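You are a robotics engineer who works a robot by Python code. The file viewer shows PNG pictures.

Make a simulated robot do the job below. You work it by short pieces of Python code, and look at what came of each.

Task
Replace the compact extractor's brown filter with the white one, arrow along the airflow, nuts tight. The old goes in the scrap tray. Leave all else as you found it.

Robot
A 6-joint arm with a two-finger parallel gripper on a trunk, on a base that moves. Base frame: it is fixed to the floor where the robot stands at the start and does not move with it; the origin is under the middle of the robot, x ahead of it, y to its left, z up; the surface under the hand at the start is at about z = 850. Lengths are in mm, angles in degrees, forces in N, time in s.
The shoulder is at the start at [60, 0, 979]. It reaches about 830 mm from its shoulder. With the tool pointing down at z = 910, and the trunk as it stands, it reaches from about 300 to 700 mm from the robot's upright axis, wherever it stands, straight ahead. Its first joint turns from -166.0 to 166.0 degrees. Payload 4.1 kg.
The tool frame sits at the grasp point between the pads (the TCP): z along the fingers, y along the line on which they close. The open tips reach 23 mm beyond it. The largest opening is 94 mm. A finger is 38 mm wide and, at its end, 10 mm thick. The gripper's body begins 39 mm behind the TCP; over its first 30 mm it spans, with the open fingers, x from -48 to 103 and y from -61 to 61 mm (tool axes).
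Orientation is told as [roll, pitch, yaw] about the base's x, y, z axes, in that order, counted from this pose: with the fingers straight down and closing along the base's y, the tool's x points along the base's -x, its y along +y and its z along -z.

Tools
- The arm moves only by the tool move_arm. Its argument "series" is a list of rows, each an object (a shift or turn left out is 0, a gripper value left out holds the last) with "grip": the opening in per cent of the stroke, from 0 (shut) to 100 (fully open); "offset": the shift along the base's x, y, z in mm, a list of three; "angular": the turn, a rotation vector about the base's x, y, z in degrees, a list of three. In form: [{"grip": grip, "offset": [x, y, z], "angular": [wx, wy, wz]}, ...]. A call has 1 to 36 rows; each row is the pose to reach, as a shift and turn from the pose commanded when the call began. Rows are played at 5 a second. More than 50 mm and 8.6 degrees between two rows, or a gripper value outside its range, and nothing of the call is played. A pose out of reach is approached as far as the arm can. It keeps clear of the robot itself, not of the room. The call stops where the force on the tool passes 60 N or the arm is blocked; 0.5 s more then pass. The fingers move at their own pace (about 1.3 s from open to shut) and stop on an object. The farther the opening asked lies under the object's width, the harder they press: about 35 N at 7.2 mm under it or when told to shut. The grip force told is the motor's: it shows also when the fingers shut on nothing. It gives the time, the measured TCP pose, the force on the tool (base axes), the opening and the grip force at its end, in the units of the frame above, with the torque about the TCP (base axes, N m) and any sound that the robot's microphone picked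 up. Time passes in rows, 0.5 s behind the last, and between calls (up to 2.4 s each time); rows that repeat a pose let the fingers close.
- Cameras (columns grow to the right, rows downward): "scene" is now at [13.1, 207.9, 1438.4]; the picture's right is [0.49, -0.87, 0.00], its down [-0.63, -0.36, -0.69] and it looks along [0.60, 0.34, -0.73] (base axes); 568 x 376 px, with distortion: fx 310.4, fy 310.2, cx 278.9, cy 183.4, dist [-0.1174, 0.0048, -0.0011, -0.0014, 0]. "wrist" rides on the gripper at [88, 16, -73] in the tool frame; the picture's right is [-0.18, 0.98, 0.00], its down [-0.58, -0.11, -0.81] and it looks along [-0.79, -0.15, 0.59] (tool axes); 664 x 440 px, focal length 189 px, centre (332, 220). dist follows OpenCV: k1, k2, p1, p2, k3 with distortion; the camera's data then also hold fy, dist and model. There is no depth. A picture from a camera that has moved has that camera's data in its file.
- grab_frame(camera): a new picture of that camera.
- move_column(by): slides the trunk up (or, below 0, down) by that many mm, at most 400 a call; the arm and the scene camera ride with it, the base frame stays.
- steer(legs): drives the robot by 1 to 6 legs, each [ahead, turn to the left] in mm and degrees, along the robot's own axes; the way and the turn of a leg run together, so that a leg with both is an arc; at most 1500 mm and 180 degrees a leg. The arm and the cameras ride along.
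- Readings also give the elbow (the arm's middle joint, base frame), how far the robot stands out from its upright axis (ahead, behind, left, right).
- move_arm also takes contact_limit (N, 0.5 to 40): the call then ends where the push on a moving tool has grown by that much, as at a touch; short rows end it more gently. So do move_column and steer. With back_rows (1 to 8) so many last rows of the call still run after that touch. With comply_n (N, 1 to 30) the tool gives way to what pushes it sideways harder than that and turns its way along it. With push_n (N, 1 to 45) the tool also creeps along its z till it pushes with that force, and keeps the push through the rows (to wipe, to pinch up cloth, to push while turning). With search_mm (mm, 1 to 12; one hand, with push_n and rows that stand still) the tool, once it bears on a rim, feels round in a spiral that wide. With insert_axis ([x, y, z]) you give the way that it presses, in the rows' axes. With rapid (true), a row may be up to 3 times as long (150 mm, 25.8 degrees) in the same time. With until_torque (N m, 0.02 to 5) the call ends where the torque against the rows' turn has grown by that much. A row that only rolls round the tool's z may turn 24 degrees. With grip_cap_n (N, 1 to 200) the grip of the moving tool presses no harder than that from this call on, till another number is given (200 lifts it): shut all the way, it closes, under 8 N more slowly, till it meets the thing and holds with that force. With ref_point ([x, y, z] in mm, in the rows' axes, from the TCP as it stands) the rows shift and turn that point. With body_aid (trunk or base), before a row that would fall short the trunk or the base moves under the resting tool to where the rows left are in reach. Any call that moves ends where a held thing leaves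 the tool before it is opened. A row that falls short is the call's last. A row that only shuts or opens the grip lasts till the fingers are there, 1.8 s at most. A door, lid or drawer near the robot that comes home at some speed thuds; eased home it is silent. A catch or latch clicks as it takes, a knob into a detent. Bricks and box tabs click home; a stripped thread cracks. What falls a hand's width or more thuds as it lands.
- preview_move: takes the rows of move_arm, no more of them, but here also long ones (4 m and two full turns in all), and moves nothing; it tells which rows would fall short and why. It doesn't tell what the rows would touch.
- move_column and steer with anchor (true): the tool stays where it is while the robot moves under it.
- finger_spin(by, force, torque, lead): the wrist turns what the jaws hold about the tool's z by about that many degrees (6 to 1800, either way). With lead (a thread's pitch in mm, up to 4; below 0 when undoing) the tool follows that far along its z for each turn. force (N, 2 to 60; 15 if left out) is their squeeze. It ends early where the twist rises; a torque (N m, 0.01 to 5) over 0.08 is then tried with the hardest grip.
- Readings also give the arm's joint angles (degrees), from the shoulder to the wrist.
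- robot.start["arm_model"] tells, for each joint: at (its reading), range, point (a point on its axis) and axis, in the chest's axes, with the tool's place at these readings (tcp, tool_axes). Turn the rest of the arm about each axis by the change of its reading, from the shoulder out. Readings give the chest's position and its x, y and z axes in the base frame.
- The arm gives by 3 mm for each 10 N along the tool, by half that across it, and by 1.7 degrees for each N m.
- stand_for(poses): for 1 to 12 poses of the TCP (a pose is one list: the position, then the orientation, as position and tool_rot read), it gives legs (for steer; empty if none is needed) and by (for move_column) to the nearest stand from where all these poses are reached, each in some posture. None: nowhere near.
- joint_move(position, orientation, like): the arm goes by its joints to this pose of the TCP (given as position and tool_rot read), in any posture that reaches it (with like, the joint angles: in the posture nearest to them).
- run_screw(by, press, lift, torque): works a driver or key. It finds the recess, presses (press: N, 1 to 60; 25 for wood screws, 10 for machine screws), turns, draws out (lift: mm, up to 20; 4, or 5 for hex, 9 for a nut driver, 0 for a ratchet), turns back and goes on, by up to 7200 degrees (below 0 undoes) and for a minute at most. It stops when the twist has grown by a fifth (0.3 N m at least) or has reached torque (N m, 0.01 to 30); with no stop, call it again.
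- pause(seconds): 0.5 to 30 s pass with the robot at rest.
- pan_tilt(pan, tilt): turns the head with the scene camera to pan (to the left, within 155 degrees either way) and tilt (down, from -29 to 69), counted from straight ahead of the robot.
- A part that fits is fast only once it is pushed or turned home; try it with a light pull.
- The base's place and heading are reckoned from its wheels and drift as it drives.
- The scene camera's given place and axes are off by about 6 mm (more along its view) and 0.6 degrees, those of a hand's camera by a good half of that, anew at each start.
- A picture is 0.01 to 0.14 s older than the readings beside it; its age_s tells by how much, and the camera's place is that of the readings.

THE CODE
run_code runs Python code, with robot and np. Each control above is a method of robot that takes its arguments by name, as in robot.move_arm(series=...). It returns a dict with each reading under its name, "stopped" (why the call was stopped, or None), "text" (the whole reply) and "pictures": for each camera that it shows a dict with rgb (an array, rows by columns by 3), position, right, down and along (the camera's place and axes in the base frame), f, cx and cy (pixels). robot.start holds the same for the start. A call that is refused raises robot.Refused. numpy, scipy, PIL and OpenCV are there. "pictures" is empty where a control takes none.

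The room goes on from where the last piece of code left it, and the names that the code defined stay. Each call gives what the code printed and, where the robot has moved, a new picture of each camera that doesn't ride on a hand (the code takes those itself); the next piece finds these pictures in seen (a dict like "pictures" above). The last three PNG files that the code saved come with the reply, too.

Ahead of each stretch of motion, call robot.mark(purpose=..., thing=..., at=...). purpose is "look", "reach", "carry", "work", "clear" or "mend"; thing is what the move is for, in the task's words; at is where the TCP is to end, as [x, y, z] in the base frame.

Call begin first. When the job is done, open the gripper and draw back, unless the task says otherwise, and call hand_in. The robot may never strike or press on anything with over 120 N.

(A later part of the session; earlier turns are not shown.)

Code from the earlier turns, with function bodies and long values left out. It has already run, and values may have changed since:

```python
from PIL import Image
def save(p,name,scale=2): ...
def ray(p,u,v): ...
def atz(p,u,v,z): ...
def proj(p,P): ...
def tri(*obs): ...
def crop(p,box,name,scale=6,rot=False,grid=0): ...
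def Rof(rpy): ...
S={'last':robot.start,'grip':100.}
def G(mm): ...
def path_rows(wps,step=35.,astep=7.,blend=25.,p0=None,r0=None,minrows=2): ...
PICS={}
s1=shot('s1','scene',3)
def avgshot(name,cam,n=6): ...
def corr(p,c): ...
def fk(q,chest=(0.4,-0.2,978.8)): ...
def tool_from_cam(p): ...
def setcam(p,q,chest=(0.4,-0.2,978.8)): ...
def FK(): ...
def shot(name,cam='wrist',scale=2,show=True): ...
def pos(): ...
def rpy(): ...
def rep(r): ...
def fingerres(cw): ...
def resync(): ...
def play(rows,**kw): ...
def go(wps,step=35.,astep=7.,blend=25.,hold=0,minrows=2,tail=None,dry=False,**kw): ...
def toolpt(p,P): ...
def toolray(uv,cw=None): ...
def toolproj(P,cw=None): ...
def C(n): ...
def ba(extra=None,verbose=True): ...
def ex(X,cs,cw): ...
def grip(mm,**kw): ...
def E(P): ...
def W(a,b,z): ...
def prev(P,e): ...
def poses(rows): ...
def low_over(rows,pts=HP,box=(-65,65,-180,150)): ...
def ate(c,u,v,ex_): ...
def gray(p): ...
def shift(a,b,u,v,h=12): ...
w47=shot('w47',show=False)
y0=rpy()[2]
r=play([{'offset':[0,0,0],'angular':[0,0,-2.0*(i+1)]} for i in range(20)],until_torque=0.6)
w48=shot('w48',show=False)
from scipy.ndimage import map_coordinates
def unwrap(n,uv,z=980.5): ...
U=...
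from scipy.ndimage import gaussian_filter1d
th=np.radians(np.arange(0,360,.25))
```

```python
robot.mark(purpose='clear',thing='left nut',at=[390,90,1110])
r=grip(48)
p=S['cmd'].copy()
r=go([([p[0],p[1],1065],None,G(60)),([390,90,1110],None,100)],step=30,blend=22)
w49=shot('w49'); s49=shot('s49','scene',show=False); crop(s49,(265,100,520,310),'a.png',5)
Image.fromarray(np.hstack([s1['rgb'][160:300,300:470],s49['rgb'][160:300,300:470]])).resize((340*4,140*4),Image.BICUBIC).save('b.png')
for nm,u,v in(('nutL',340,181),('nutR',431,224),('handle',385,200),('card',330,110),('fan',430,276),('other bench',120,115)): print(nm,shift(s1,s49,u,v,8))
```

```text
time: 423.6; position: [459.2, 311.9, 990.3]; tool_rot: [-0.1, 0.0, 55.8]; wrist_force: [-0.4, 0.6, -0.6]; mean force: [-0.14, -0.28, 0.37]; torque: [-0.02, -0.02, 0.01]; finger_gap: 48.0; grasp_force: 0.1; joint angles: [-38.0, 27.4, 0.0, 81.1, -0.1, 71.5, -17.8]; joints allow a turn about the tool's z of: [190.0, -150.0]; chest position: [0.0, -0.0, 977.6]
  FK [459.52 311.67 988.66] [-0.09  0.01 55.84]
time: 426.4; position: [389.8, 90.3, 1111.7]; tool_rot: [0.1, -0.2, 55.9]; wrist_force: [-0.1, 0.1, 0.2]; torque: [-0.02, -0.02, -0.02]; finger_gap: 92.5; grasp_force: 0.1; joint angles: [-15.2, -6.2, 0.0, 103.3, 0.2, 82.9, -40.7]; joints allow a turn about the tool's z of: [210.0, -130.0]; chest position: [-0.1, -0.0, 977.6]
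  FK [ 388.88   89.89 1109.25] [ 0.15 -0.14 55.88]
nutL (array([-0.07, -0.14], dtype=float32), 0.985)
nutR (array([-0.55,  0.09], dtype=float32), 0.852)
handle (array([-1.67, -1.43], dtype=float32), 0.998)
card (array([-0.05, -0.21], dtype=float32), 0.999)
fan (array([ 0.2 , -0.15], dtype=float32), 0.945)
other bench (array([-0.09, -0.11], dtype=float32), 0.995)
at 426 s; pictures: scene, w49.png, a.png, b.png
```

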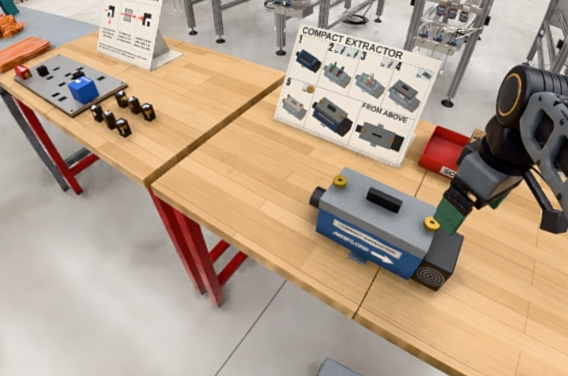

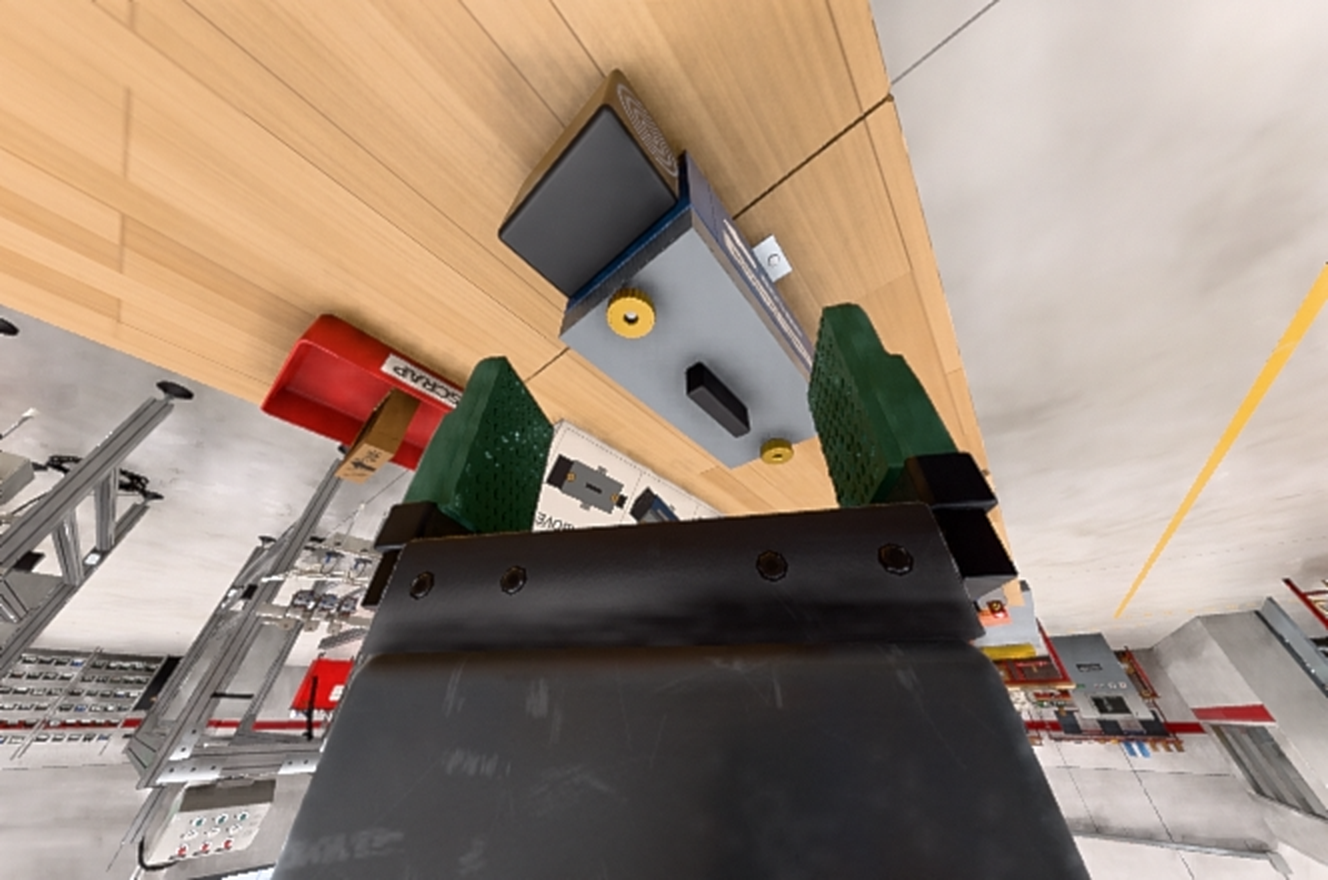

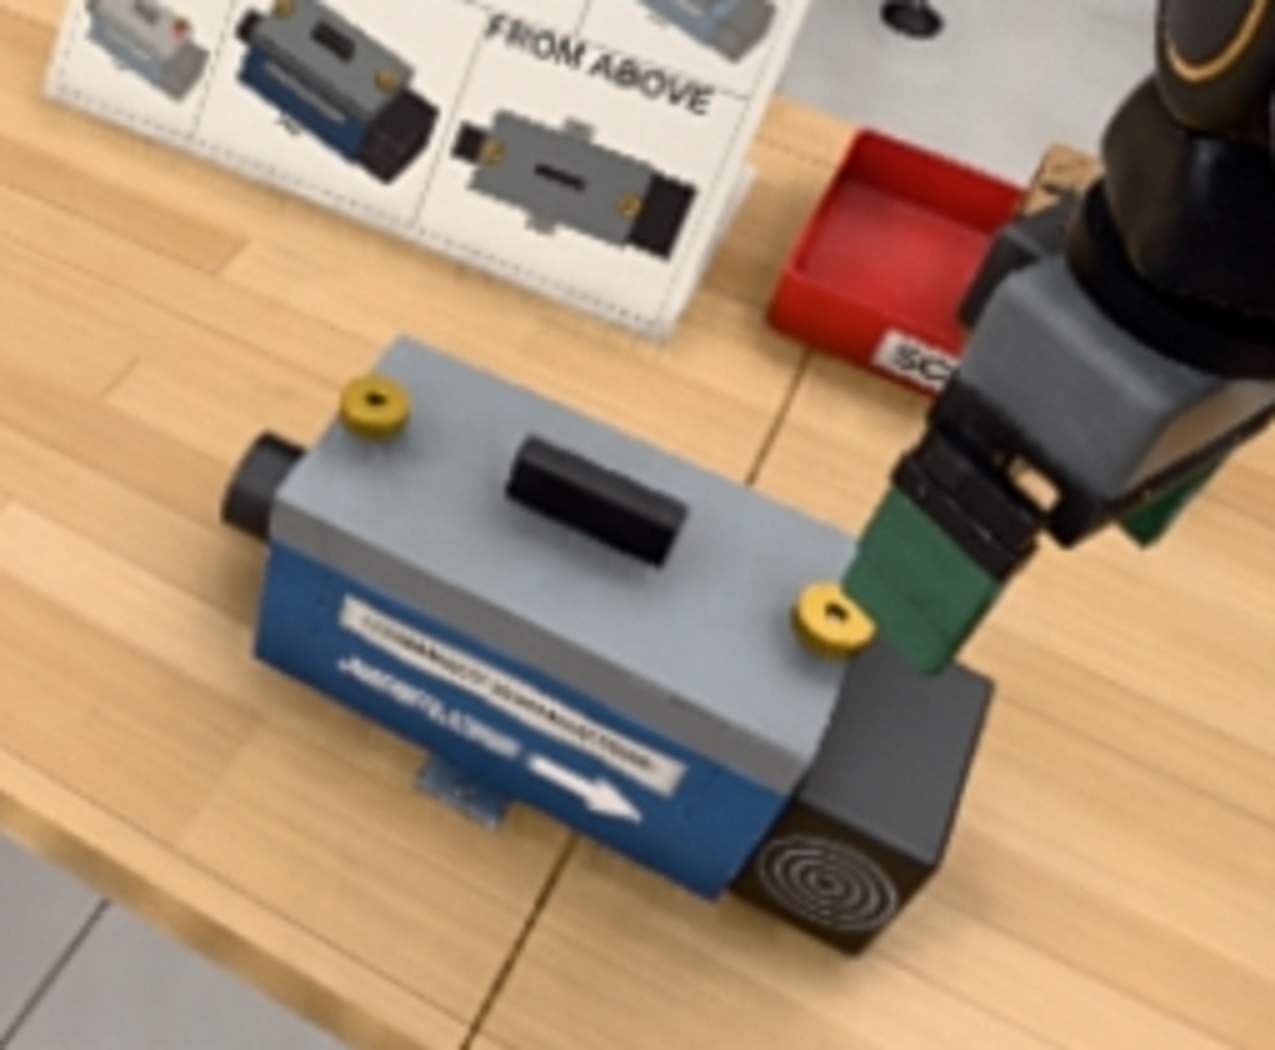

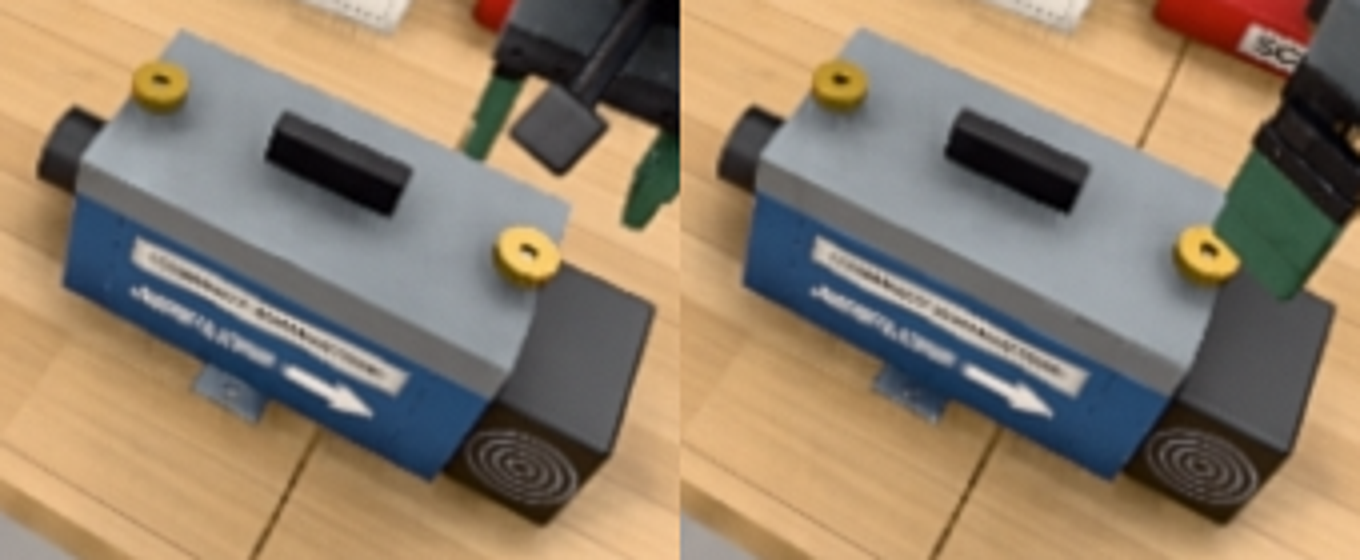

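Request:
hand_in()

```text
Handed in.
```

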